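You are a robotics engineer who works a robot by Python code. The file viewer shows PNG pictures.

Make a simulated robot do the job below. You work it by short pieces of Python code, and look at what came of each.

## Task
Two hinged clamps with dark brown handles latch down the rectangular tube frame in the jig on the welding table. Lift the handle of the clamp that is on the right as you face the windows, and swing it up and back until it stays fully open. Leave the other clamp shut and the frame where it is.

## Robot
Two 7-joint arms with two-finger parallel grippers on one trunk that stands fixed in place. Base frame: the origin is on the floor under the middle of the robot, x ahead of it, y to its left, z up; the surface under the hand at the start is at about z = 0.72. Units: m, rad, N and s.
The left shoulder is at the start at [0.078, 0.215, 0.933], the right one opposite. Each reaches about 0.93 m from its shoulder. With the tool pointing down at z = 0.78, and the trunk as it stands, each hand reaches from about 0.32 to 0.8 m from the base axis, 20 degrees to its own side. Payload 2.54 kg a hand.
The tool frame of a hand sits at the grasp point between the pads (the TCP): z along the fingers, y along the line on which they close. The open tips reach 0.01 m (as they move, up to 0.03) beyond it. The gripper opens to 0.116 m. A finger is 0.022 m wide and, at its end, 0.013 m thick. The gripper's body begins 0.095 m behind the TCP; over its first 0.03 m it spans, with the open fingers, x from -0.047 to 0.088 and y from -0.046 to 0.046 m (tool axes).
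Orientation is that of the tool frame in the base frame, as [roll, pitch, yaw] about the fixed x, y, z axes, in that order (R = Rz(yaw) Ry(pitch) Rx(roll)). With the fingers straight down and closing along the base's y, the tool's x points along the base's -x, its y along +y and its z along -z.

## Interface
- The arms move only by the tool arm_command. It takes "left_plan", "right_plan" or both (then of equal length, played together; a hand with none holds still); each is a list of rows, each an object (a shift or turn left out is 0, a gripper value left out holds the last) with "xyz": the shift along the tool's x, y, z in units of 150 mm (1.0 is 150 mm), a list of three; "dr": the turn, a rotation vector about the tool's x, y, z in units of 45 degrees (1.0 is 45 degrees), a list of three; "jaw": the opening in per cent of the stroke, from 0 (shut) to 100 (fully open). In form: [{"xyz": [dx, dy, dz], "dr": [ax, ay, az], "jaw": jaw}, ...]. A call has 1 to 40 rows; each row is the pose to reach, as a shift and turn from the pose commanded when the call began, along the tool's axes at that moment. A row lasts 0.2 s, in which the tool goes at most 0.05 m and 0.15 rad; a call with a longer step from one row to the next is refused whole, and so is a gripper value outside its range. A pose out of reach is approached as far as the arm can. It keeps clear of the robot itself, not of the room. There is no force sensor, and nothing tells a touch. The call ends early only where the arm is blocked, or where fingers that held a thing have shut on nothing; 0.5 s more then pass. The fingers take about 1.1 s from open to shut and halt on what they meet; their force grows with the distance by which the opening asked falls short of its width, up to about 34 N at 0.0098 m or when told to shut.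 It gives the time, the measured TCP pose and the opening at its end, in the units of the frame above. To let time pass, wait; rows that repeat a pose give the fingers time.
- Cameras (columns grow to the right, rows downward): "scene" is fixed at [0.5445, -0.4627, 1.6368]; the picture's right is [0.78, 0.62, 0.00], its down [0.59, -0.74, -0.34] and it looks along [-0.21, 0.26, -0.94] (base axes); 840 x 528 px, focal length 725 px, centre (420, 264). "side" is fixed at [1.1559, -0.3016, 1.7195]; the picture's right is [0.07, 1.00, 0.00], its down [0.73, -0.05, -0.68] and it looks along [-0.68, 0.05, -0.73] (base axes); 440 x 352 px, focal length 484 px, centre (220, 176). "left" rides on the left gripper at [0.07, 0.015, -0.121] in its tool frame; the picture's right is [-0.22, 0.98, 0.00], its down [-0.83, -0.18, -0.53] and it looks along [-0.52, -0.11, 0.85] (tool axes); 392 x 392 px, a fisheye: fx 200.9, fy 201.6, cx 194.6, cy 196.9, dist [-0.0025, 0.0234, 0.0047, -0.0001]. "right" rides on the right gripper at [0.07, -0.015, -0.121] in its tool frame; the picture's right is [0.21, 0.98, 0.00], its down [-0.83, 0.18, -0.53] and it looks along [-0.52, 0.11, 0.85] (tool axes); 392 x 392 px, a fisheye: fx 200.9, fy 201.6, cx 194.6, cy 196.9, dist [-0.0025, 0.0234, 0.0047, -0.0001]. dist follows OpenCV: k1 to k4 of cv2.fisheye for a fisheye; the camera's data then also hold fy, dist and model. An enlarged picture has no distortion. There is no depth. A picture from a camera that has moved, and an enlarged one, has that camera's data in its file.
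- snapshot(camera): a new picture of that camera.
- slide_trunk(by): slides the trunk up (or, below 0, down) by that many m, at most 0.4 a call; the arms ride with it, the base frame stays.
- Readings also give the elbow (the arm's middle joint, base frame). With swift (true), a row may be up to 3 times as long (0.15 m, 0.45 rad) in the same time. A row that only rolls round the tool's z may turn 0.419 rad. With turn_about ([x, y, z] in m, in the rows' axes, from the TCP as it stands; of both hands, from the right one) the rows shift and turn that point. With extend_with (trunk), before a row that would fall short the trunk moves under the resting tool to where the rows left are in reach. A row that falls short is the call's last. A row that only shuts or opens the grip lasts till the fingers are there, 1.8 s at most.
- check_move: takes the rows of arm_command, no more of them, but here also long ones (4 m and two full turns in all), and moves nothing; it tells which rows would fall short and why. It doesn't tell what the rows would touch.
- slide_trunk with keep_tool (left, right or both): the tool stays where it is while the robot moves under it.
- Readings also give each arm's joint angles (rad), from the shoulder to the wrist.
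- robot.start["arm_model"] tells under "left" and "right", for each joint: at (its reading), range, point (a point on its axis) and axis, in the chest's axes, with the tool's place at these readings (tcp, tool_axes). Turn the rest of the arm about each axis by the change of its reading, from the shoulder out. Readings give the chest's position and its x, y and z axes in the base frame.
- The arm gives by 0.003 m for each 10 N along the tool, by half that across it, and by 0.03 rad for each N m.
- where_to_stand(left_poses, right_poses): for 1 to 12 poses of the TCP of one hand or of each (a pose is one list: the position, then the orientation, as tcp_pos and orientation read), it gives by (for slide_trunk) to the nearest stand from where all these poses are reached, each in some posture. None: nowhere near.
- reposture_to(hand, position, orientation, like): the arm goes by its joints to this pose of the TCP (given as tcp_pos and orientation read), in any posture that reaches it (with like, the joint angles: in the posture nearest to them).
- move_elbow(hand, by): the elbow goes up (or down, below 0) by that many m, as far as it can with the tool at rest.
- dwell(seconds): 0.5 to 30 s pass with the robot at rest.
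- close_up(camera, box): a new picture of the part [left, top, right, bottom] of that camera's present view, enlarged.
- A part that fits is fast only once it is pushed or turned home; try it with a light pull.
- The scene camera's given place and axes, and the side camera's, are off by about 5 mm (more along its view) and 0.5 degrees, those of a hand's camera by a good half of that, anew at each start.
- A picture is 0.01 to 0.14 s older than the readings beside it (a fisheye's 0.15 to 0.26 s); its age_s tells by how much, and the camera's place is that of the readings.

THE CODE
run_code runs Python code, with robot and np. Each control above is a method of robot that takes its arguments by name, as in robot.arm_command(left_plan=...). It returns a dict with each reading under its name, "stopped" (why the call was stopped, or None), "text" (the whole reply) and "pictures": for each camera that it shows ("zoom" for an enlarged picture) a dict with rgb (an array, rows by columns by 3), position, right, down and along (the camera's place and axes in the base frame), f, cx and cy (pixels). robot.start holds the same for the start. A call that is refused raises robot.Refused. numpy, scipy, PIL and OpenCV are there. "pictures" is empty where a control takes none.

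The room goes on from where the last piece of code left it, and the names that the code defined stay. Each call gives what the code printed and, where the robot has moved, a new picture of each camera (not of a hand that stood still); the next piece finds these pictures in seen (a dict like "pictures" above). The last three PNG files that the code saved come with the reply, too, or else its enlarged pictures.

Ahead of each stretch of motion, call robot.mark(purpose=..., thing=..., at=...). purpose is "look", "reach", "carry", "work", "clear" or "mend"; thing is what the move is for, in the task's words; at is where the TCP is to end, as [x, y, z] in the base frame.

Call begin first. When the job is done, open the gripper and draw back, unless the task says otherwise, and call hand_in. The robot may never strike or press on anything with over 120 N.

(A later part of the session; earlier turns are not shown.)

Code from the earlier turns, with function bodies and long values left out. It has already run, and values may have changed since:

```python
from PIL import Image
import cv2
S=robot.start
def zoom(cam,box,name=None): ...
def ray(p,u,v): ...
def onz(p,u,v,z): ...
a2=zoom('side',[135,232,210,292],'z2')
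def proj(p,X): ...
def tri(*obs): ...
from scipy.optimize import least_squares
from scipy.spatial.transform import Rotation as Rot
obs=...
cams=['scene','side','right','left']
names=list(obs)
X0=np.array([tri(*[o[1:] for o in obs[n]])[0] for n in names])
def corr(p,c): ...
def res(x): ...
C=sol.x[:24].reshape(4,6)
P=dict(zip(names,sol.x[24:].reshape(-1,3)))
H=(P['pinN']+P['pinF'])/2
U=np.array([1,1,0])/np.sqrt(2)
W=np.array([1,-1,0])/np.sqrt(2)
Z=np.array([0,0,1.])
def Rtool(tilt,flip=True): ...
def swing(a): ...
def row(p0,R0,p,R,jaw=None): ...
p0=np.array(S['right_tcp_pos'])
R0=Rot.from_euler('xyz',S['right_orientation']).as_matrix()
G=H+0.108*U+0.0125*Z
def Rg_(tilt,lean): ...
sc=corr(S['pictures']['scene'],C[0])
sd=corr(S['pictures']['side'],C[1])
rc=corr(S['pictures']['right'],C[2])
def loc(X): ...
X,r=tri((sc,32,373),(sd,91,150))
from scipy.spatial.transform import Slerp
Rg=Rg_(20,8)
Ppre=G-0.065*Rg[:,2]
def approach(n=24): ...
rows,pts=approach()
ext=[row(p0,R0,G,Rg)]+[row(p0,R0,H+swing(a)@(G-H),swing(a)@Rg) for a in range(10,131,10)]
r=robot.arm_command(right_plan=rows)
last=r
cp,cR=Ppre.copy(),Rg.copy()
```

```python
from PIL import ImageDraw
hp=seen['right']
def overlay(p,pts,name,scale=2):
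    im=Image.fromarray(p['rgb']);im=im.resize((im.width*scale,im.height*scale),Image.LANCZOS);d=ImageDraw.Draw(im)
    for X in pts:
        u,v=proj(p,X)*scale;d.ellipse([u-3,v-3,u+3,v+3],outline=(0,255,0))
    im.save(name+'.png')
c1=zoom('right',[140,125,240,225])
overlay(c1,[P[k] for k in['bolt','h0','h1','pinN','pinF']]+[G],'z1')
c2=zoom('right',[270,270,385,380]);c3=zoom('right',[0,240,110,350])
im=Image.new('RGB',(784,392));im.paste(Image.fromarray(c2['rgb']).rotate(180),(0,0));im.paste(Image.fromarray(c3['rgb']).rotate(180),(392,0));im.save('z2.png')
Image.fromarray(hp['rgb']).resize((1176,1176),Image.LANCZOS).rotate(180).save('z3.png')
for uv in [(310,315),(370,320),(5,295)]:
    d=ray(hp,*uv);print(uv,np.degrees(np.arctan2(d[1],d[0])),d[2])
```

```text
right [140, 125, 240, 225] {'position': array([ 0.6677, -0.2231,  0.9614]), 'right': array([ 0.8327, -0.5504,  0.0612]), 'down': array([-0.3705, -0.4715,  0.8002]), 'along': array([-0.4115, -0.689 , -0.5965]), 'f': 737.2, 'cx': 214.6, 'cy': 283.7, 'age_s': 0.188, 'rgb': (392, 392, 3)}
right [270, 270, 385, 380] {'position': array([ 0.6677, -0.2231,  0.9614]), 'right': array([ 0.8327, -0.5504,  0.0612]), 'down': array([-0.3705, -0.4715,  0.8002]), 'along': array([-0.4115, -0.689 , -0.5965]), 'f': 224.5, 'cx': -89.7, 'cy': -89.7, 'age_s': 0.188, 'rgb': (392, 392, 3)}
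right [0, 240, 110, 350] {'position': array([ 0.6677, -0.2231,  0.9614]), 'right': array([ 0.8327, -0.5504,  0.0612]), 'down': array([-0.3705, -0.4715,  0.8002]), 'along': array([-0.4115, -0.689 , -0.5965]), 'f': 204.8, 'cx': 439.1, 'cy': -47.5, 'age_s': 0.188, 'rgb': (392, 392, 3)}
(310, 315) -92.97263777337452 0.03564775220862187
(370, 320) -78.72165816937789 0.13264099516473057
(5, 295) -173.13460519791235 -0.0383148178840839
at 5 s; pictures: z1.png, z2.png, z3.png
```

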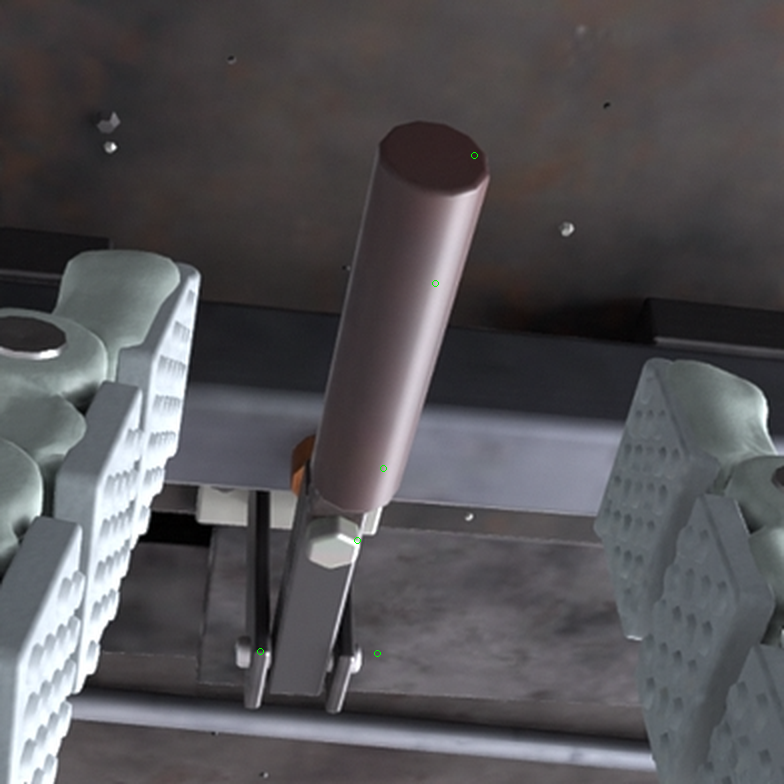

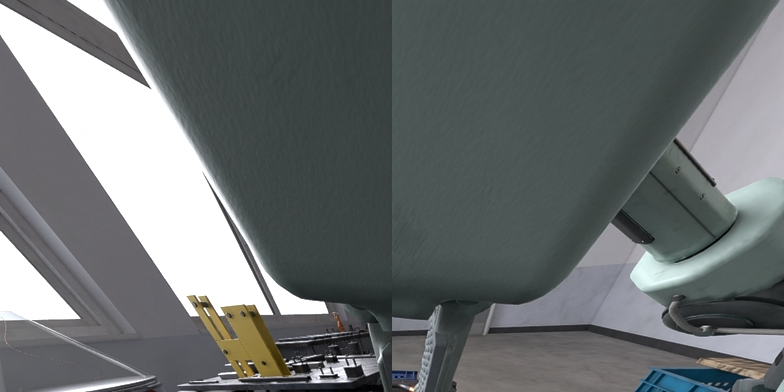

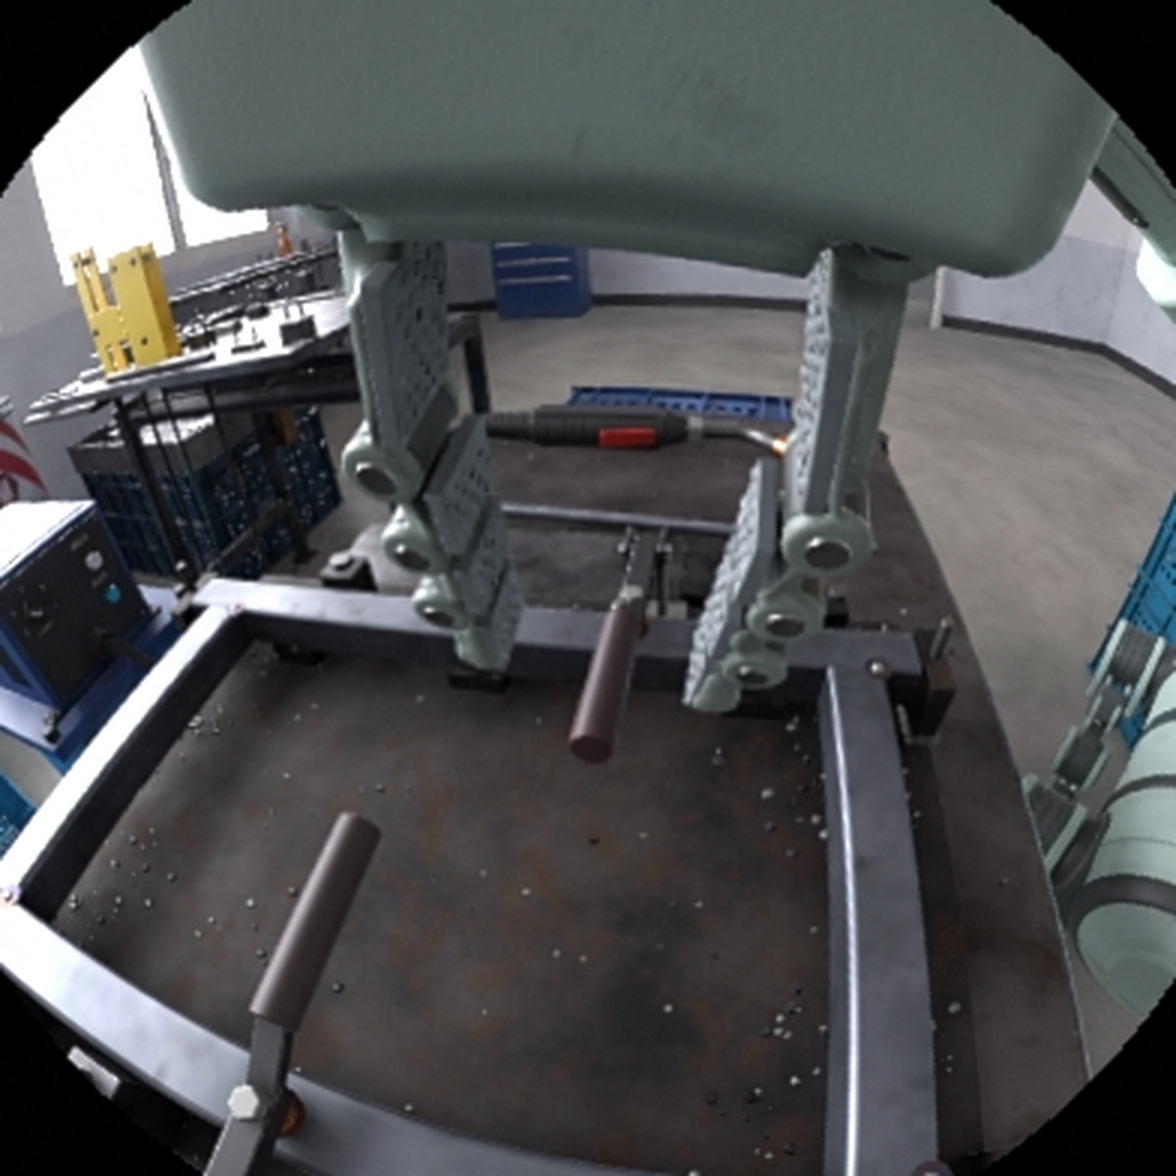

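```python
obs['bolt'].append(('right',c1,333/2,545/2))
obs['h1'].append(('right',c1,433.5/2,157/2))
obs['pinN'].append(('right',c1,239/2,651/2))
obs['pinF'].append(('right',c1,359/2,658/2))
obs['tack1'].append(('right',hp,(1176-879)/3,(1176-668)/3))
obs['bolt2'].append(('right',hp,(1176-243)/3,(1176-1102)/3))
def corr2(p,c):
    B=np.column_stack([p['right'],p['down'],p['along']])
    return corr(p,np.r_[B@c[:3],B@c[3:]])
p1=np.array(last['right_tcp_pos']);R1=Rot.from_euler('xyz',last['right_orientation']).as_matrix()
fing=[(-1,198/2,266/2),(1,650/2,361/2)]
def res2(x,usef):
    C=x[:24].reshape(4,6);F=x[24:27];X=x[27:].reshape(-1,3);r=[]
    for i,c in enumerate(cams):
        s=1 if i<2 else .55
        r+=list(C[i,:3]/(0.004*s))+list(C[i,3:]/(0.006*s))
    for n,Xi in zip(names,X):
        for c,p,u,v in obs[n]:
            q=corr2(p,C[cams.index(c)])
            sig=0.0006 if n not in('h0','h1','g1') else 0.001
            r+=list(np.cross(Xi-q['position'],ray(q,u,v))/sig)
    q=corr2(c1,C[2])
    r+=[(F[0]-0.011)/0.002,(F[1]-0.0245)/0.001,(F[2]-0.025)/0.01]
    if usef:
      for s,u,v in fing:
        Xi=p1+R1@np.array([F[0],s*F[1],F[2]]);r+=list(np.cross(Xi-q['position'],ray(q,u,v))/0.0005)
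    return np.array(r)
for usef in [0,1]:
    sol=least_squares(res2,np.r_[np.zeros(24),0.011,0.0245,0.025,X0.ravel()],args=(usef,))
    C2=sol.x[:24].reshape(4,6);P2=dict(zip(names,sol.x[27:].reshape(-1,3)))
    print(sol.cost,sol.x[24:27]);print(C2)
    for n in ['bolt','h0','h1','pinN','pinF','g1']: print(n,P2[n],loc(P2[n]))
```

```text
16.89329094847352 [0.011  0.0245 0.025 ]
[[ 0.0009 -0.0029 -0.0002  0.003  -0.0023 -0.011 ]
 [-0.0039 -0.0011  0.0004 -0.0022 -0.0033  0.0014]
 [ 0.002  -0.0003  0.0012 -0.0001 -0.      0.005 ]
 [-0.0006 -0.0015 -0.002   0.0021 -0.0016 -0.0021]]
bolt [ 0.5554 -0.3843  0.8092] [ 0.0446 -0.002   0.8092]
h0 [ 0.5718 -0.3683  0.8128] [ 0.0674 -0.0017  0.8128]
h1 [ 0.6155 -0.3243  0.8158] [ 0.1295 -0.002   0.8158]
pinN [ 0.5156 -0.4081  0.802 ] [-0.0004 -0.0133  0.802 ]
pinF [ 0.5322 -0.4241  0.8019] [-0.      0.0097  0.8019]
g1 [ 0.6875 -0.337   0.8151] [0.1714 0.058  0.8151]
18.602677654970527 [0.0108 0.0252 0.0295]
[[ 0.0011 -0.0029 -0.0006  0.0028 -0.002  -0.0104]
 [-0.0042 -0.0013  0.0004 -0.0022 -0.003   0.0021]
 [ 0.0032  0.0003  0.0006 -0.0008 -0.0027  0.005 ]
 [-0.0007 -0.0009 -0.0022  0.001  -0.0019 -0.0019]]
bolt [ 0.5559 -0.3843  0.8104] [ 0.0448 -0.0017  0.8104]
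h0 [ 0.5722 -0.3684  0.814 ] [ 0.0677 -0.0014  0.814 ]
h1 [ 0.616  -0.3244  0.817 ] [ 0.1297 -0.0015  0.817 ]
pinN [ 0.5161 -0.4081  0.8033] [-0.0001 -0.013   0.8033]
pinF [ 0.5326 -0.4241  0.8031] [0.0003 0.01   0.8031]
g1 [ 0.6878 -0.3372  0.8164] [0.1715 0.0583 0.8164]
at 5 s; pictures: none, as the robot has not moved
```

```python
H=np.array([0.5242,-0.4161,0.8027]);G=H+0.108*U+0.0127*Z
rows=[]
for s in [0.2,0.5,0.8,0.95,1.0]:
    rows.append(row(cp,cR,cp+(G-cp)*s,Rg))
rows.append(row(cp,cR,G,Rg,0))
print(robot.check_move(right_plan=rows)['text'])
robot.mark(purpose='reach',thing='handle of the right clamp',at=list(map(float,G)))
last=robot.arm_command(right_plan=rows);print(last['text']);cp,cR=G.copy(),Rg.copy()
print(G,Rot.from_matrix(Rg).as_euler('xyz'))
d1=zoom('right',[130,120,270,260],'z1');d2=zoom('scene',[400,420,600,528],'z2');d3=zoom('side',[135,222,225,294],'z3')
```

```text
every row is in reach
time_s: 7.5
left_tcp_pos: [0.404, -0.0424, 1.0586]
left_orientation: [-3.14, 0.0, -3.14]
left_finger_gap: 0.1161
left_joint angles: [2.222, 0.185, -1.318, 1.414, -0.941, 1.977, -1.693]
left_elbow: [0.3513, 0.2599, 1.1494]
right_tcp_pos: [0.5995, -0.3411, 0.8145]
right_orientation: [2.995, 0.342, 0.732]
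right_finger_gap: 0.0127
right_joint angles: [-1.03, 2.494, 0.951, 1.33, -1.311, 1.731, -0.248]
right_elbow: [0.3321, -0.4131, 1.0707]
right joints allow a turn about the tool's z of: [3.142, -2.793]
trunk travel left (down, up): [-0.169, 0.12]
chest position: [0.0482, -0.0002, 0.9336]
chest axes: [[1.0, 0.0, -0.0001], [0.0, 1.0, 0.0001], [0.0001, -0.0001, 1.0]]
[ 0.6006 -0.3397  0.8154] [2.9931 0.3455 0.7348]
right [130, 120, 270, 260] {'position': array([ 0.6559, -0.2456,  0.9018]), 'right': array([ 0.8317, -0.5517,  0.0624]), 'down': array([-0.3724, -0.4707,  0.7998]), 'along': array([-0.4119, -0.6885, -0.5969]), 'f': 512.0, 'cx': 179.3, 'cy': 216.8, 'age_s': 0.197, 'rgb': (392, 392, 3)}
scene [400, 420, 600, 528] {'position': array([ 0.5445, -0.4627,  1.6368]), 'right': array([0.7811, 0.6245, 0.    ]), 'down': array([ 0.5879, -0.7353, -0.3372]), 'along': array([-0.2106,  0.2634, -0.9414]), 'f': 3046.4, 'cx': 84.0, 'cy': -580.8, 'age_s': 0.095, 'rgb': (528, 840, 3)}
side [135, 222, 225, 294] {'position': array([ 1.1559, -0.3016,  1.7195]), 'right': array([0.0693, 0.9976, 0.    ]), 'down': array([ 0.7302, -0.0507, -0.6813]), 'along': array([-0.6797,  0.0472, -0.732 ]), 'f': 2364.1, 'cx': 415.6, 'cy': -224.9, 'age_s': 0.07, 'rgb': (352, 440, 3)}
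at 8 s; pictures: scene, right, side, z1.png, z2.png, z3.png
```

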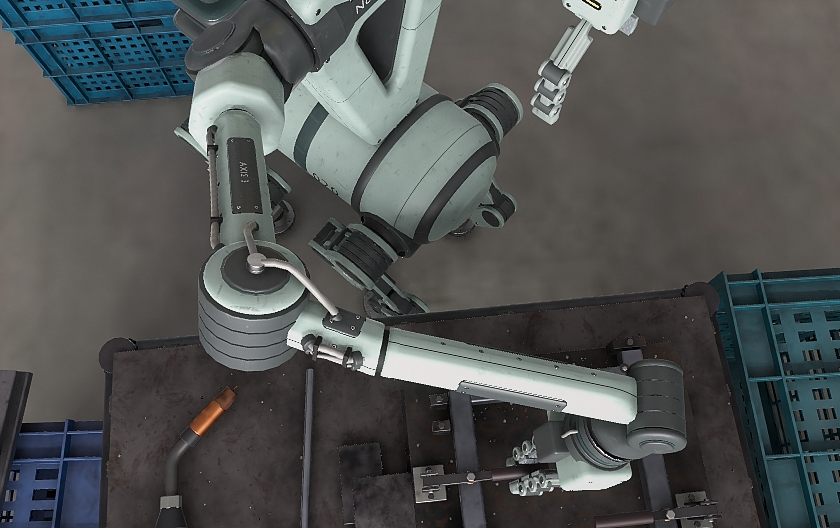

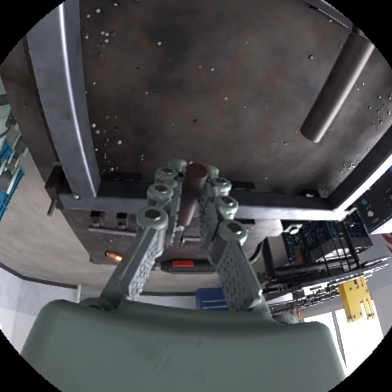

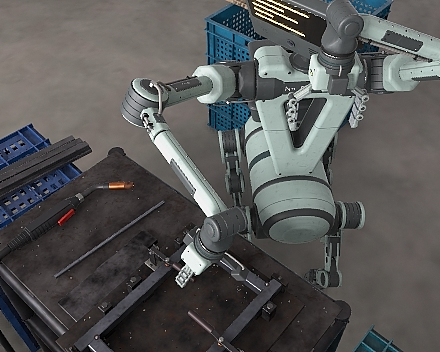

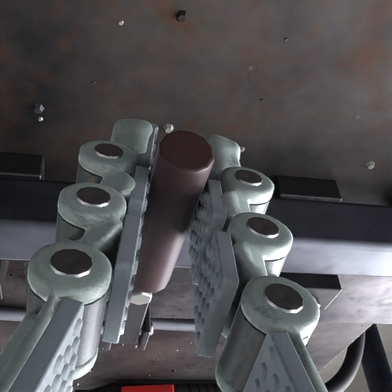

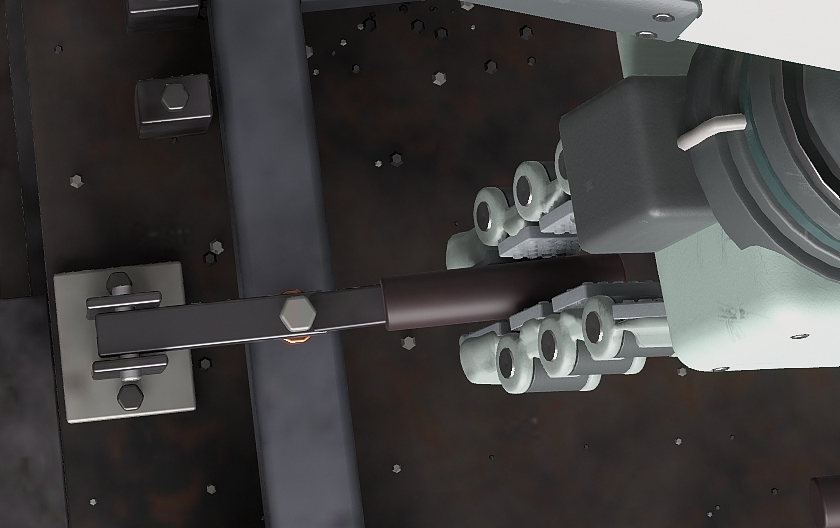

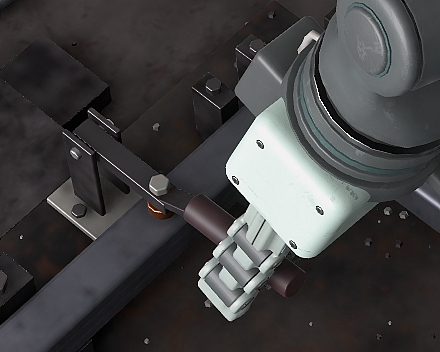

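```python
Gm=np.array(last['right_tcp_pos']);Rm=Rot.from_euler('xyz',last['right_orientation']).as_matrix()
Ga=0.5*(G+Gm)
def arcpose(a): return H+swing(a)@(Ga-H),swing(a)@Rg
angs=[1.5,4.5,9,14.5,21,28,35,42,49,56,63,70,76,82,87,90]
rows=[row(cp,cR,*arcpose(a)) for a in angs]
ck=robot.check_move(right_plan=rows)['text'];print(ck)
def report(r):
    p=np.array(r['right_tcp_pos']);R=Rot.from_euler('xyz',r['right_orientation']).as_matrix()
    print('stopped',r['stopped'],'err tool mm',1000*cR.T@(p-cp),'rot',Rot.from_matrix(cR.T@R).as_rotvec(),'gap',r['right_finger_gap'])
if ck.startswith('every'):
    robot.mark(purpose='work',thing='handle of the right clamp',at=list(map(float,arcpose(90)[0])))
    last=robot.arm_command(right_plan=rows);print(last['text']);cp,cR=arcpose(90);report(last)
    e1=zoom('right',[130,120,270,260],'z1');e2=zoom('scene',[330,420,530,528],'z2');e3=zoom('side',[105,205,195,277],'z3')
```

```text
every row is in reach
time_s: 9.5
left_tcp_pos: [0.4038, -0.042, 1.0585]
left_orientation: [-3.14, 0.0, -3.14]
left_finger_gap: 0.1161
left_joint angles: [2.222, 0.185, -1.318, 1.414, -0.941, 1.977, -1.693]
left_elbow: [0.351, 0.2599, 1.1482]
right_tcp_pos: [0.5755, -0.3644, 0.8823]
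right_orientation: [3.026, -0.358, 0.737]
right_finger_gap: 0.0
right_joint angles: [-0.757, 1.97, 1.016, 1.691, -1.272, 1.37, -0.253]
right_elbow: [0.1903, -0.5319, 1.0361]
right joints allow a turn about the tool's z of: [3.316, -2.793]
trunk travel left (down, up): [-0.169, 0.12]
chest position: [0.048, 0.0001, 0.9334]
chest axes: [[1.0, 0.0, 0.0003], [0.0, 1.0, -0.0004], [-0.0003, 0.0004, 1.0]]
stopped in row 8 (right hand): the held thing left the tool; the commanded pose is now the measured one
stopped stopped in row 8 (right hand): the held thing left the tool; the commanded pose is now the measured one err tool mm [  2.9198 -12.2262  88.5409] rot [-0.0414 -0.8577 -0.116 ] gap 0.0
right [130, 120, 270, 260] {'position': array([ 0.573 , -0.3247,  1.016 ]), 'right': array([ 0.7716, -0.6102,  0.1802]), 'down': array([-0.6362, -0.7369,  0.2287]), 'along': array([-0.0068, -0.2911, -0.9567]), 'f': 512.0, 'cx': 179.3, 'cy': 216.8, 'age_s': 0.187, 'rgb': (392, 392, 3)}
scene [330, 420, 530, 528] {'position': array([ 0.5445, -0.4627,  1.6368]), 'right': array([0.7811, 0.6245, 0.    ]), 'down': array([ 0.5879, -0.7353, -0.3372]), 'along': array([-0.2106,  0.2634, -0.9414]), 'f': 3046.4, 'cx': 378.0, 'cy': -580.8, 'age_s': 0.085, 'rgb': (528, 840, 3)}
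side [105, 205, 195, 277] {'position': array([ 1.1559, -0.3016,  1.7195]), 'right': array([0.0693, 0.9976, 0.    ]), 'down': array([ 0.7302, -0.0507, -0.6813]), 'along': array([-0.6797,  0.0472, -0.732 ]), 'f': 2364.1, 'cx': 562.2, 'cy': -141.8, 'age_s': 0.127, 'rgb': (352, 440, 3)}
at 9 s; pictures: scene, right, side, z1.png, z2.png, z3.png
```

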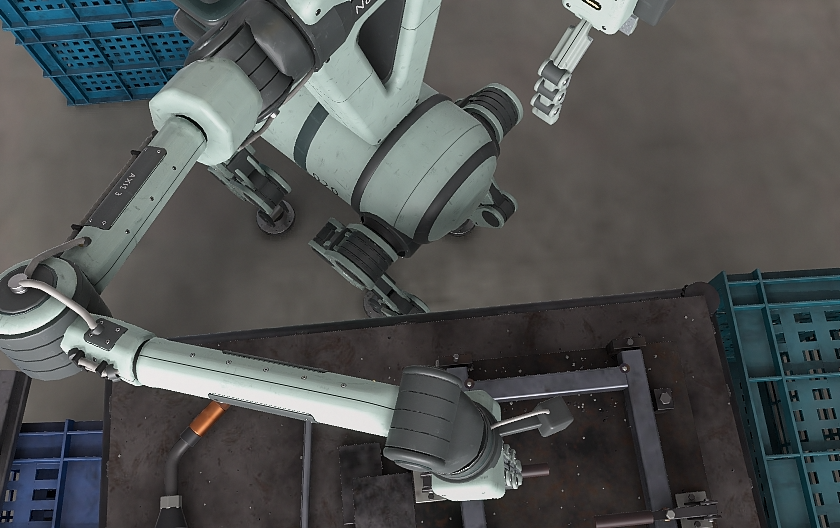

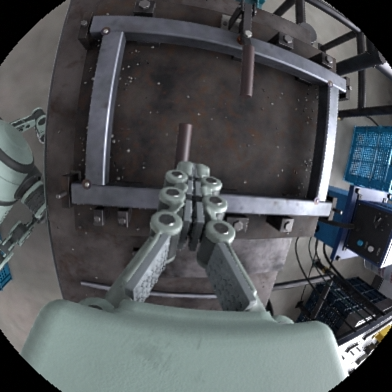

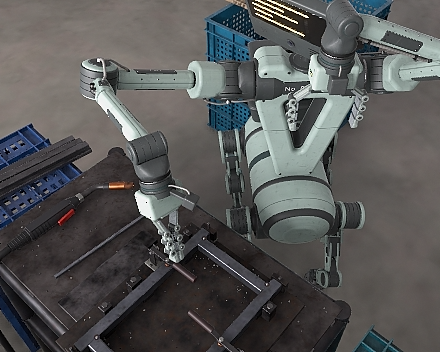

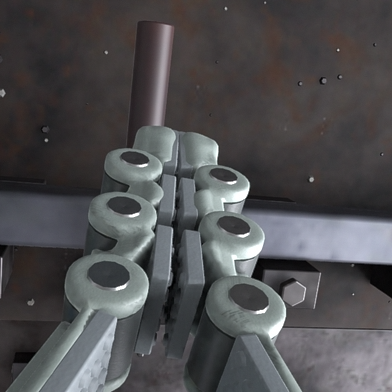

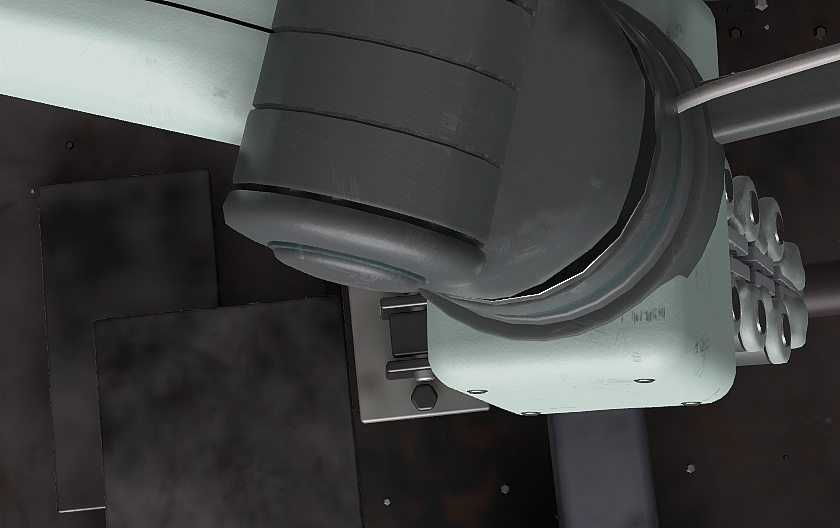

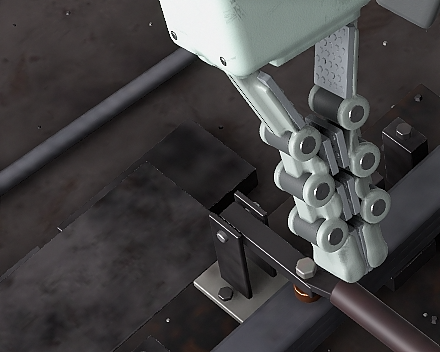

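```python
cp=np.array(last['right_tcp_pos']);cR=Rot.from_euler('xyz',last['right_orientation']).as_matrix()
f1=zoom('side',[135,232,210,292]);f2=zoom('scene',[400,320,740,528],'z2')
im=Image.new('RGB',(880,352));im.paste(Image.fromarray(a2['rgb']),(0,0));im.paste(Image.fromarray(f1['rgb']),(440,0));im.resize((1760,704),Image.LANCZOS).save('z1.png')
f3=zoom('left',[105,230,170,285]);Image.fromarray(f3['rgb']).resize((784,784),Image.LANCZOS).save('z3.png')
G2=H+0.114*U+0.013*Z
for lean in [55,62,70]:
  for tilt in [-20,-10,0,10,20,30]:
    R2=Rg_(tilt,lean)
    Rmid=Rg_((tilt-20)/2,(lean+8)/2)
    rows=[row(cp,cR,G2-0.065*Rmid[:,2],Rmid),row(cp,cR,G2-0.05*R2[:,2],R2),row(cp,cR,G2,R2)]
    for a in range(10,131,10): rows.append(row(cp,cR,H+swing(a)@(G2-H),swing(a)@R2))
    r=robot.check_move(right_plan=rows);print(lean,tilt,r['text'][:170])
```

```text
side [135, 232, 210, 292] {'position': array([ 1.1559, -0.3016,  1.7195]), 'right': array([0.0693, 0.9976, 0.    ]), 'down': array([ 0.7302, -0.0507, -0.6813]), 'along': array([-0.6797,  0.0472, -0.732 ]), 'f': 2836.9, 'cx': 498.7, 'cy': -328.5, 'age_s': 0.127, 'rgb': (352, 440, 3)}
scene [400, 320, 740, 528] {'position': array([ 0.5445, -0.4627,  1.6368]), 'right': array([0.7811, 0.6245, 0.    ]), 'down': array([ 0.5879, -0.7353, -0.3372]), 'along': array([-0.2106,  0.2634, -0.9414]), 'f': 1792.0, 'cx': 49.4, 'cy': -124.2, 'age_s': 0.085, 'rgb': (528, 840, 3)}
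left [105, 230, 170, 285] {'position': array([ 0.3355, -0.0261,  1.1793]), 'right': array([ 0.2113,  0.9774, -0.0008]), 'down': array([ 0.8259, -0.1781,  0.5351]), 'along': array([ 0.5228, -0.1137, -0.8448]), 'f': 1008.9, 'cx': 517.2, 'cy': -141.5, 'age_s': 0.16, 'rgb': (392, 392, 3)}
55 -20 right hand would fall short: row 8, 9, 10, 11, 12, 13, 14, 15, 16 (row 8: joint 1, 5 at its end (1 is at the shoulder); short by 0.018 m and 0.192 rad; another posture of
55 -10 every row is in reach
55 0 every row is in reach
55 10 every row is in reach
55 20 every row is in reach
55 30 right hand would fall short: row 2, 3 (row 2: joint 1, 2, 6 at its end (1 is at the shoulder); short by 0.009 m and 0.14 rad; another posture of the arm reaches the last 
62 -20 right hand would fall short: row 6, 7, 8, 9, 10, 11, 12, 13, 14, 15, 16 (row 6: joint 1, 5 at its end (1 is at the shoulder); short by 0.008 m and 0.087 rad; another post
62 -10 right hand would fall short: row 8, 9, 10, 11, 12, 13, 14, 15, 16 (row 8: joint 5 at its end (1 is at the shoulder); short by 0.009 m and 0.087 rad; another posture of th
62 0 right hand would fall short: row 11, 12, 13, 14, 15, 16 (row 11: joint 5 at its end (1 is at the shoulder); short by 0.021 m and 0.192 rad; another posture of the arm rea
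62 10 every row is in reach
62 20 every row is in reach
62 30 right hand would fall short: row 2, 3 (row 2: joint 1, 2, 6 at its end (1 is at the shoulder); short by 0.012 m and 0.192 rad; another posture of the arm reaches the last
70 -20 right hand would fall short: row 5, 6, 7, 8, 9, 10, 11, 12, 13, 14, 15, 16 (row 5: joint 2, 5 at its end (1 is at the shoulder); short by 0.018 m and 0.157 rad; another p
70 -10 right hand would fall short: row 8, 9, 10, 11, 12, 13, 14, 15, 16 (row 8: joint 2, 5 at its end (1 is at the shoulder); short by 0.014 m and 0.14 rad; another posture of 
70 0 right hand would fall short: row 10, 11, 12, 13, 14, 15, 16 (row 10: joint 5 at its end (1 is at the shoulder); short by 0.007 m and 0.07 rad; another posture of the arm 
70 10 right hand would fall short: row 13, 14, 15, 16 (row 13: joint 4, 5 at its end (1 is at the shoulder); short by 0.015 m and 0.14 rad; the last pose is in reach with the t
70 20 right hand would fall short: row 2, 15 (row 2: joint 1, 2, 6 at its end (1 is at the shoulder); short by 0.006 m and 0.105 rad; another posture of the arm reaches the las
70 30 right hand would fall short: row 2, 3, 4 (row 2: joint 1, 2, 6 at its end (1 is at the shoulder); short by 0.016 m and 0.262 rad; another posture of the arm reaches the l
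at 9 s; pictures: scene, side, z2.png, z1.png, z3.png
```

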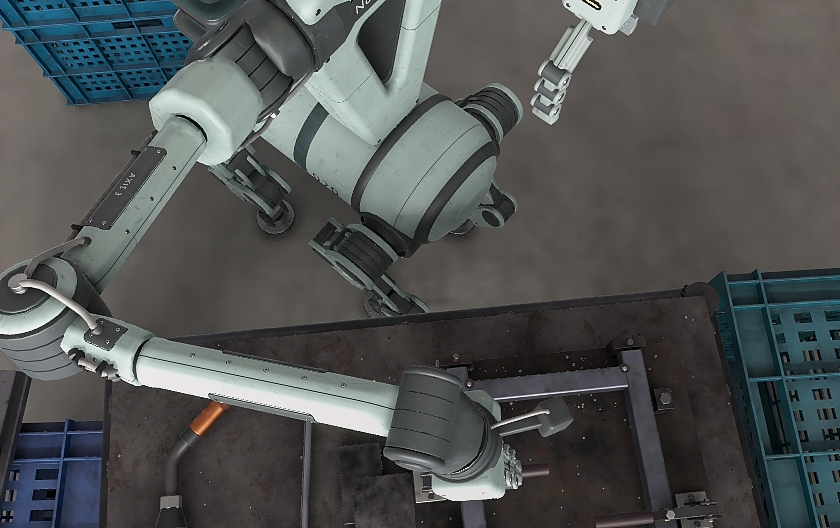

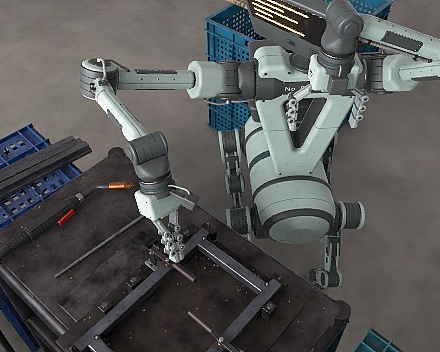

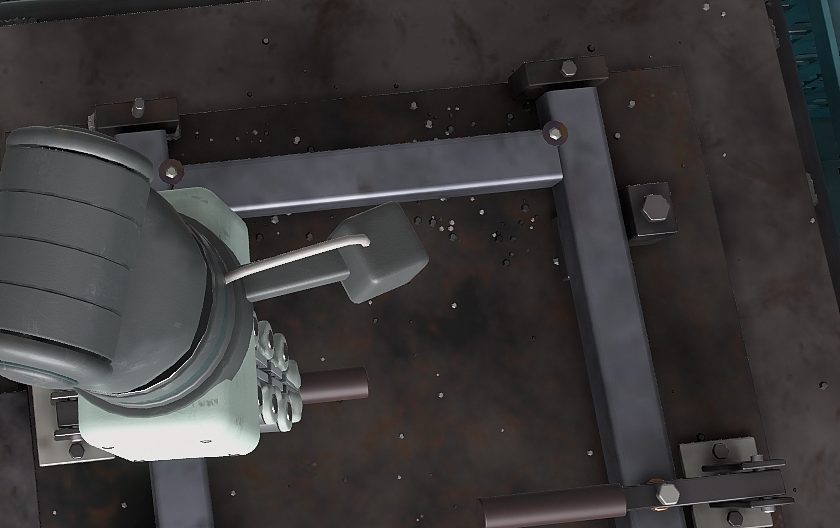

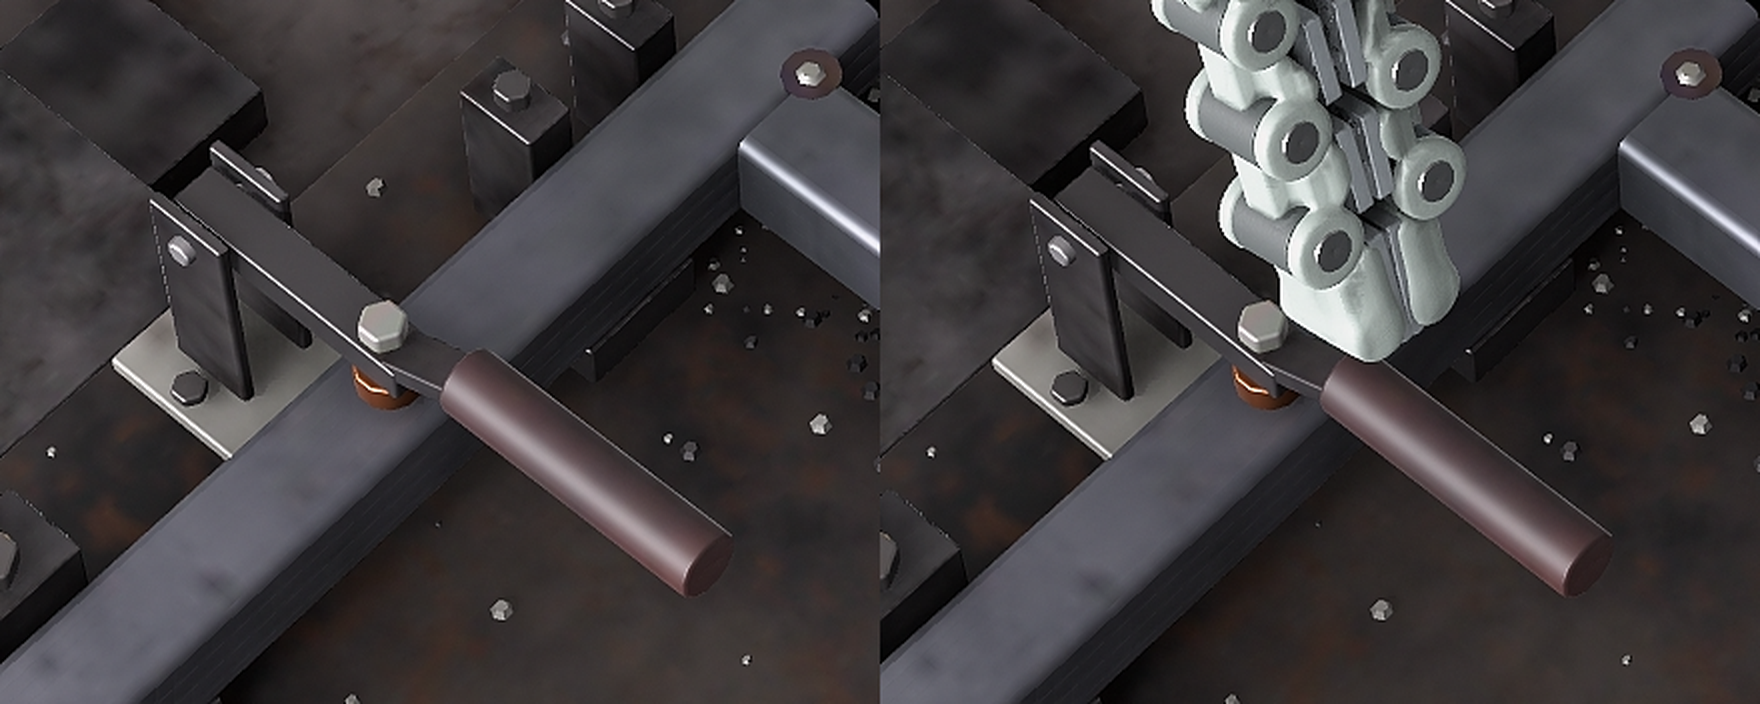

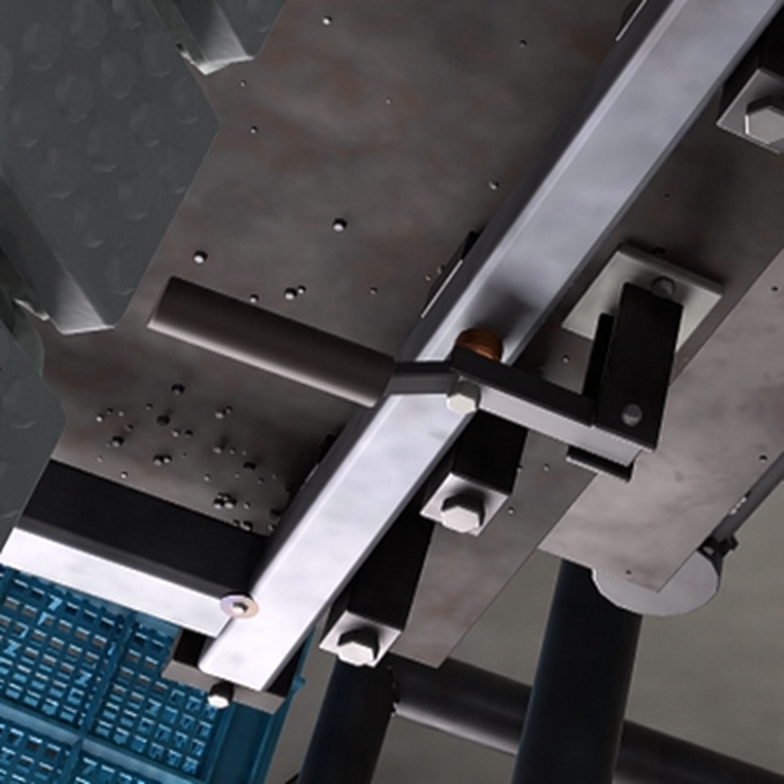

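```python
R2=Rg_(15,65)
G2=H+0.114*U+0.013*Z+0.003*R2[:,2]
sl=Slerp([0,1],Rot.from_matrix([cR,R2]))
off0=cp-(G2-0.075*cR[:,2])
pts=[];n=13
for i in range(1,n+1):
    t=i/n;s=0.5*t+0.5*(3*t*t-2*t**3);R=sl(s).as_matrix()
    d=0.075-0.027*t**2
    pts.append((G2-d*R[:,2]+off0*(1-s),R,34*min(1,2*t)))
for d in [0.036,0.022,0.009,0.002,0]: pts.append((G2-d*R2[:,2],R2,34))
pts.append((G2,R2,0))
rows=[row(cp,cR,*p) for p in pts]
print(max(Rot.from_matrix(a[1].T@b[1]).magnitude() for a,b in zip(pts,pts[1:])))
for c in [(0.088,-0.046,-0.095),(-0.047,-0.046,-0.095),(0.011,-0.033,0.03),(0.011,-0.045,-0.03)]: print(c,loc(G2+R2@np.array(c)))
ext=[row(cp,cR,H+swing(a)@(G2-H),swing(a)@R2) for a in range(10,131,10)]
ck=robot.check_move(right_plan=rows+ext)['text'];print(ck)
if ck.startswith('every'):
    robot.mark(purpose='mend',thing='handle of the right clamp',at=list(map(float,G2)))
    last=robot.arm_command(right_plan=rows);print(last['text']);cp,cR=G2.copy(),R2.copy();report(last)
    g1=zoom('right',[120,110,280,270],'z1');g2=zoom('scene',[400,400,600,528],'z2');g3=zoom('side',[135,222,225,294],'z3')
```

```text
0.11138179433007353
(0.088, -0.046, -0.095) [ 0.2228 -0.0793  0.8019]
(-0.047, -0.046, -0.095) [ 0.0924 -0.111   0.8167]
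(0.011, -0.033, 0.03) [0.1161 0.0175 0.7711]
(0.011, -0.045, -0.03) [ 0.1316 -0.0401  0.7847]
every row is in reach
time_s: 14.3
left_tcp_pos: [0.4041, -0.0424, 1.0584]
left_orientation: [-3.14, 0.0, -3.14]
left_finger_gap: 0.1161
left_joint angles: [2.222, 0.185, -1.318, 1.414, -0.941, 1.977, -1.693]
left_elbow: [0.351, 0.2599, 1.1482]
right_tcp_pos: [0.6051, -0.3373, 0.8138]
right_orientation: [1.995, 0.108, 0.542]
right_finger_gap: 0.0123
right_joint angles: [-1.059, 2.527, 0.853, 1.909, -2.185, 1.817, 0.586]
right_elbow: [0.3409, -0.4069, 1.0665]
right joints allow a turn about the tool's z of: [2.443, -3.491]
trunk travel left (down, up): [-0.169, 0.12]
chest position: [0.0482, -0.0002, 0.9333]
chest axes: [[1.0, 0.0, 0.0], [0.0, 1.0, 0.0], [0.0, 0.0, 1.0]]
stopped None err tool mm [-0.4823 -1.0944 -0.6462] rot [ 0.0016 -0.004   0.0036] gap 0.0123
right [120, 110, 280, 270] {'position': array([ 0.6087, -0.198 ,  0.8401]), 'right': array([ 0.4725, -0.185 ,  0.8617]), 'down': array([-0.8802, -0.0495,  0.472 ]), 'along': array([-0.0446, -0.9814, -0.1863]), 'f': 435.2, 'cx': 181.0, 'cy': 214.6, 'age_s': 0.201, 'rgb': (392, 392, 3)}
scene [400, 400, 600, 528] {'position': array([ 0.5445, -0.4627,  1.6368]), 'right': array([0.7811, 0.6245, 0.    ]), 'down': array([ 0.5879, -0.7353, -0.3372]), 'along': array([-0.2106,  0.2634, -0.9414]), 'f': 2992.0, 'cx': 90.0, 'cy': -561.0, 'age_s': 0.099, 'rgb': (528, 840, 3)}
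side [135, 222, 225, 294] {'position': array([ 1.1559, -0.3016,  1.7195]), 'right': array([0.0693, 0.9976, 0.    ]), 'down': array([ 0.7302, -0.0507, -0.6813]), 'along': array([-0.6797,  0.0472, -0.732 ]), 'f': 2364.1, 'cx': 415.6, 'cy': -224.9, 'age_s': 0.074, 'rgb': (352, 440, 3)}
at 14 s; pictures: scene, right, side, z1.png, z2.png, z3.png
```

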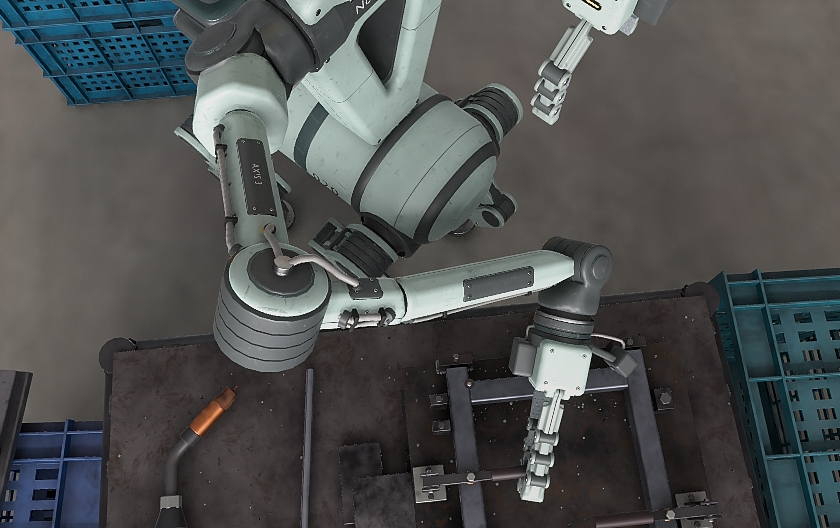

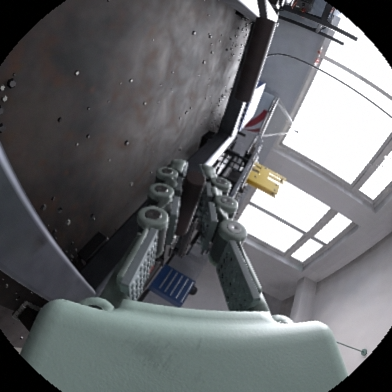

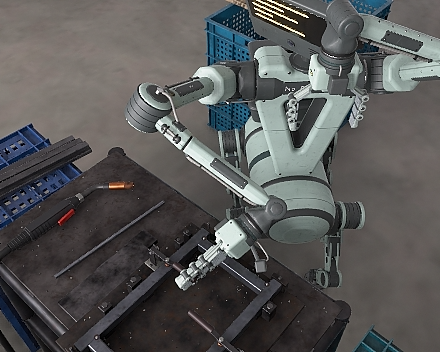

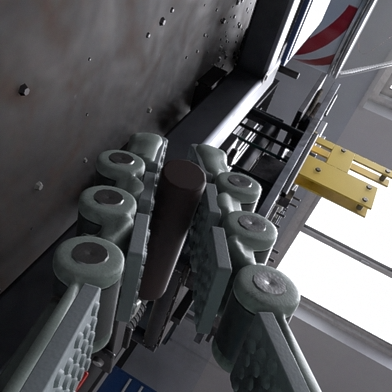

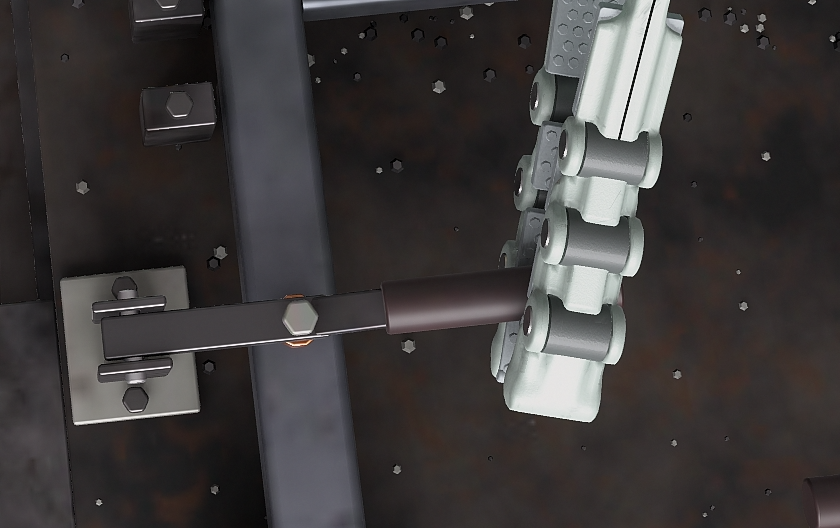

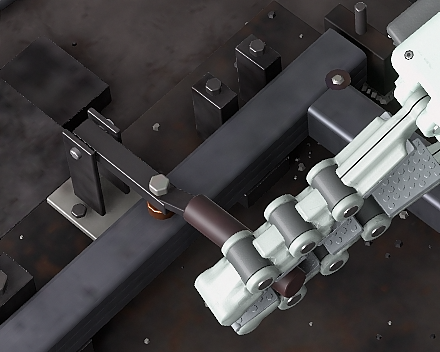

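```python
def arcpose(a): return H+swing(a)@(G2-H),swing(a)@R2
def go(angs):
    global cp,cR,last
    rows=[row(cp,cR,*arcpose(a)) for a in angs]
    ck=robot.check_move(right_plan=rows)['text']
    assert ck.startswith('every'),ck
    robot.mark(purpose='work',thing='handle of the right clamp',at=list(map(float,arcpose(angs[-1])[0])))
    last=robot.arm_command(right_plan=rows);print('\n'.join(l for l in last['text'].split('\n') if not l.startswith(('left','chest','trunk'))))
    cp,cR=arcpose(angs[-1]);report(last)
    if last['stopped']:
        cp=np.array(last['right_tcp_pos']);cR=Rot.from_euler('xyz',last['right_orientation']).as_matrix()
def zoom(cam,box,name=None):
    p=robot.close_up(camera=cam,box=box)['pictures']['zoom']
    if name: Image.fromarray(p['rgb']).save(name+'.png')
    return p
go([1,2.5,4,5.5,6.5])
h1=zoom('right',[120,110,280,270],'z1');h2=zoom('scene',[400,400,600,528],'z2');h3=zoom('side',[135,222,225,294],'z3')
```

```text
time_s: 15.8
right_tcp_pos: [0.6051, -0.3378, 0.8142]
right_orientation: [2.025, 0.032, 0.562]
right_finger_gap: 0.0134
right_joint angles: [-0.998, 2.508, 0.812, 1.953, -2.171, 1.744, 0.654]
right_elbow: [0.3316, -0.4097, 1.0769]
right joints allow a turn about the tool's z of: [2.443, -3.665]
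stopped None err tool mm [  1.1759 -12.199    4.6742] rot [ 0.0041 -0.0022 -0.0352] gap 0.0134
at 16 s; pictures: scene, right, side, z1.png, z2.png, z3.png
```

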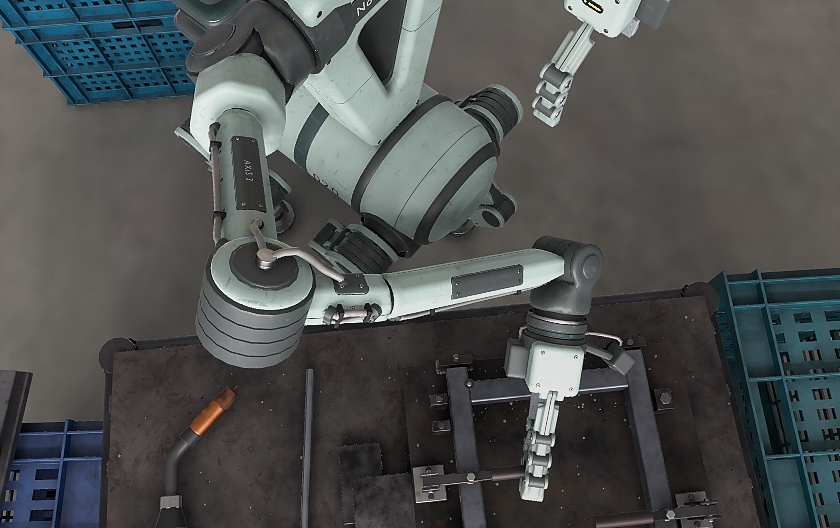

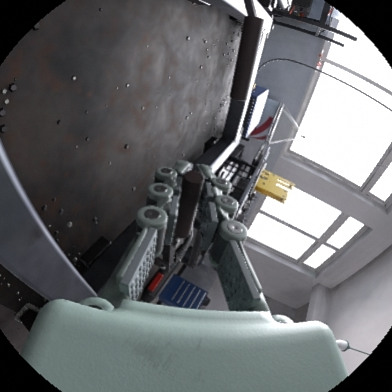

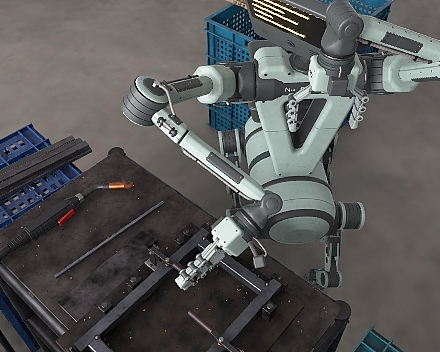

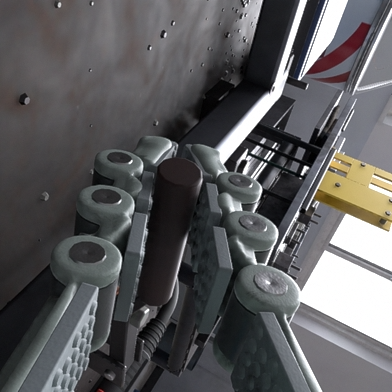

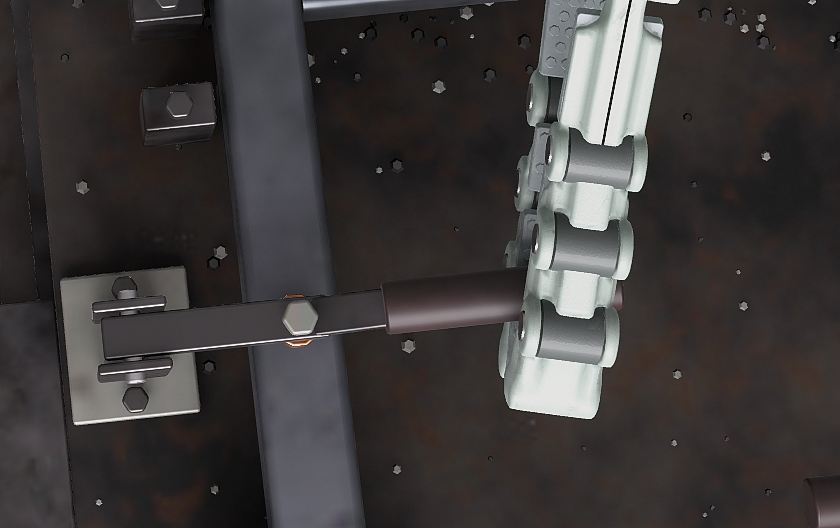

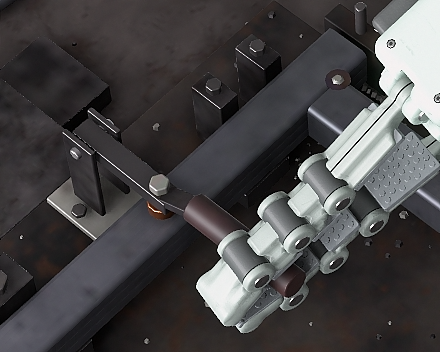

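```python
print(last['text'])
AM=S['arm_model']['right']
def fk(q,full=False):
    R=np.eye(3);t=np.zeros(3);ax=[];pt=[]
    for i in range(7):
        a=R@np.array(AM['axis'][i]);p=R@np.array(AM['point'][i])+t
        ax.append(a);pt.append(p)
        Ri=Rot.from_rotvec(a/np.linalg.norm(a)*(q[i]-AM['at'][i])).as_matrix()
        R=Ri@R;t=Ri@(t-p)+p
    X=R@np.array(AM['tcp'])+t;RT=R@np.array(AM['tool_axes']).T
    J=np.array([np.r_[np.cross(a,X-p),a] for a,p in zip(ax,pt)]).T
    return X,RT,J
qa=[-1.059, 2.527, 0.853, 1.909, -2.185, 1.817, 0.586];qb=last['right_joint angles']
for q in (qa,qb):
    X,RT,J=fk(q);print(X+np.array([0.0482,-0.0002,0.9333]),Rot.from_matrix(RT).as_euler('xyz'))
print('cmd',cp,Rot.from_matrix(cR).as_euler('xyz'))
print('joint torque per N down',J[2])
for a,b in [(g2,h2),(g3,h3)]:
    pass
def shift(a,b,box):
    A=cv2.cvtColor(a['rgb'],cv2.COLOR_RGB2GRAY)[box[1]:box[3],box[0]:box[2]].astype(np.float32);B=cv2.cvtColor(b['rgb'],cv2.COLOR_RGB2GRAY)[box[1]:box[3],box[0]:box[2]].astype(np.float32)
    return cv2.phaseCorrelate(A,B,cv2.createHanningWindow(A.shape[::-1],cv2.CV_32F))
print(shift(g3,h3,[140,165,204,229]),shift(g3,h3,[50,120,114,220]),shift(g2,h2,[260,270,420,350]))
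```

```text
time_s: 15.8
left_tcp_pos: [0.407, -0.0442, 1.0566]
left_orientation: [-3.142, -0.003, -3.14]
left_finger_gap: 0.1161
left_joint angles: [2.224, 0.183, -1.318, 1.408, -0.941, 1.981, -1.695]
left_elbow: [0.3508, 0.2602, 1.1467]
right_tcp_pos: [0.6051, -0.3378, 0.8142]
right_orientation: [2.025, 0.032, 0.562]
right_finger_gap: 0.0134
right_joint angles: [-0.998, 2.508, 0.812, 1.953, -2.171, 1.744, 0.654]
right_elbow: [0.3316, -0.4097, 1.0769]
right joints allow a turn about the tool's z of: [2.443, -3.665]
trunk travel left (down, up): [-0.169, 0.12]
chest position: [0.0506, -0.0012, 0.9327]
chest axes: [[1.0, 0.0, -0.003], [0.0, 1.0, 0.001], [0.003, -0.001, 1.0]]
[ 0.6057 -0.338   0.8143] [1.994  0.1072 0.5415]
[ 0.604  -0.3379  0.8174] [2.0243 0.0262 0.5622]
cmd [ 0.6047 -0.3394  0.8272] [ 2.0207 -0.0007  0.5486]
joint torque per N down [ 0.5258  0.0665  0.2282 -0.1557 -0.1614  0.1333  0.    ]
((-0.07467385486843625, 0.0015374502160518944), 0.9886133576510474) ((0.016419834784883847, -0.030152672853745344), 0.993348915502429) ((-0.04698037492572382, 0.013833457033101126), 0.9888350367546082)
at 16 s; pictures: none, as the robot has not moved
```

```python
go([7.4,8.3])
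print(last['chest position'],last['chest axes'],last['left_tcp_pos'])
i1=zoom('right',[120,110,280,270],'z1');i2=zoom('scene',[400,400,600,528],'z2');i3=zoom('side',[135,222,225,294],'z3')
print(shift(g3,i3,[140,165,204,229]))
```

```text
time_s: 16.4
right_tcp_pos: [0.605, -0.3377, 0.8145]
right_orientation: [2.041, 0.002, 0.561]
right_finger_gap: 0.0134
right_joint angles: [-0.993, 2.494, 0.817, 1.962, -2.173, 1.733, 0.67]
right_elbow: [0.3268, -0.4158, 1.0767]
right joints allow a turn about the tool's z of: [2.443, -3.665]
stopped None err tool mm [  1.4469 -15.2102   5.8937] rot [ 0.0131 -0.0037 -0.0353] gap 0.0134
[0.0504, 0.0002, 0.9322] [[1.0, 0.0, -0.0039], [0.0, 1.0, 0.0011], [0.0039, -0.0011, 1.0]] [0.4082, -0.0435, 1.0575]
((-0.07727040943725427, -0.023287995988788168), 0.9960846377070993)
at 16 s; pictures: scene, side, z1.png, z2.png, z3.png
```

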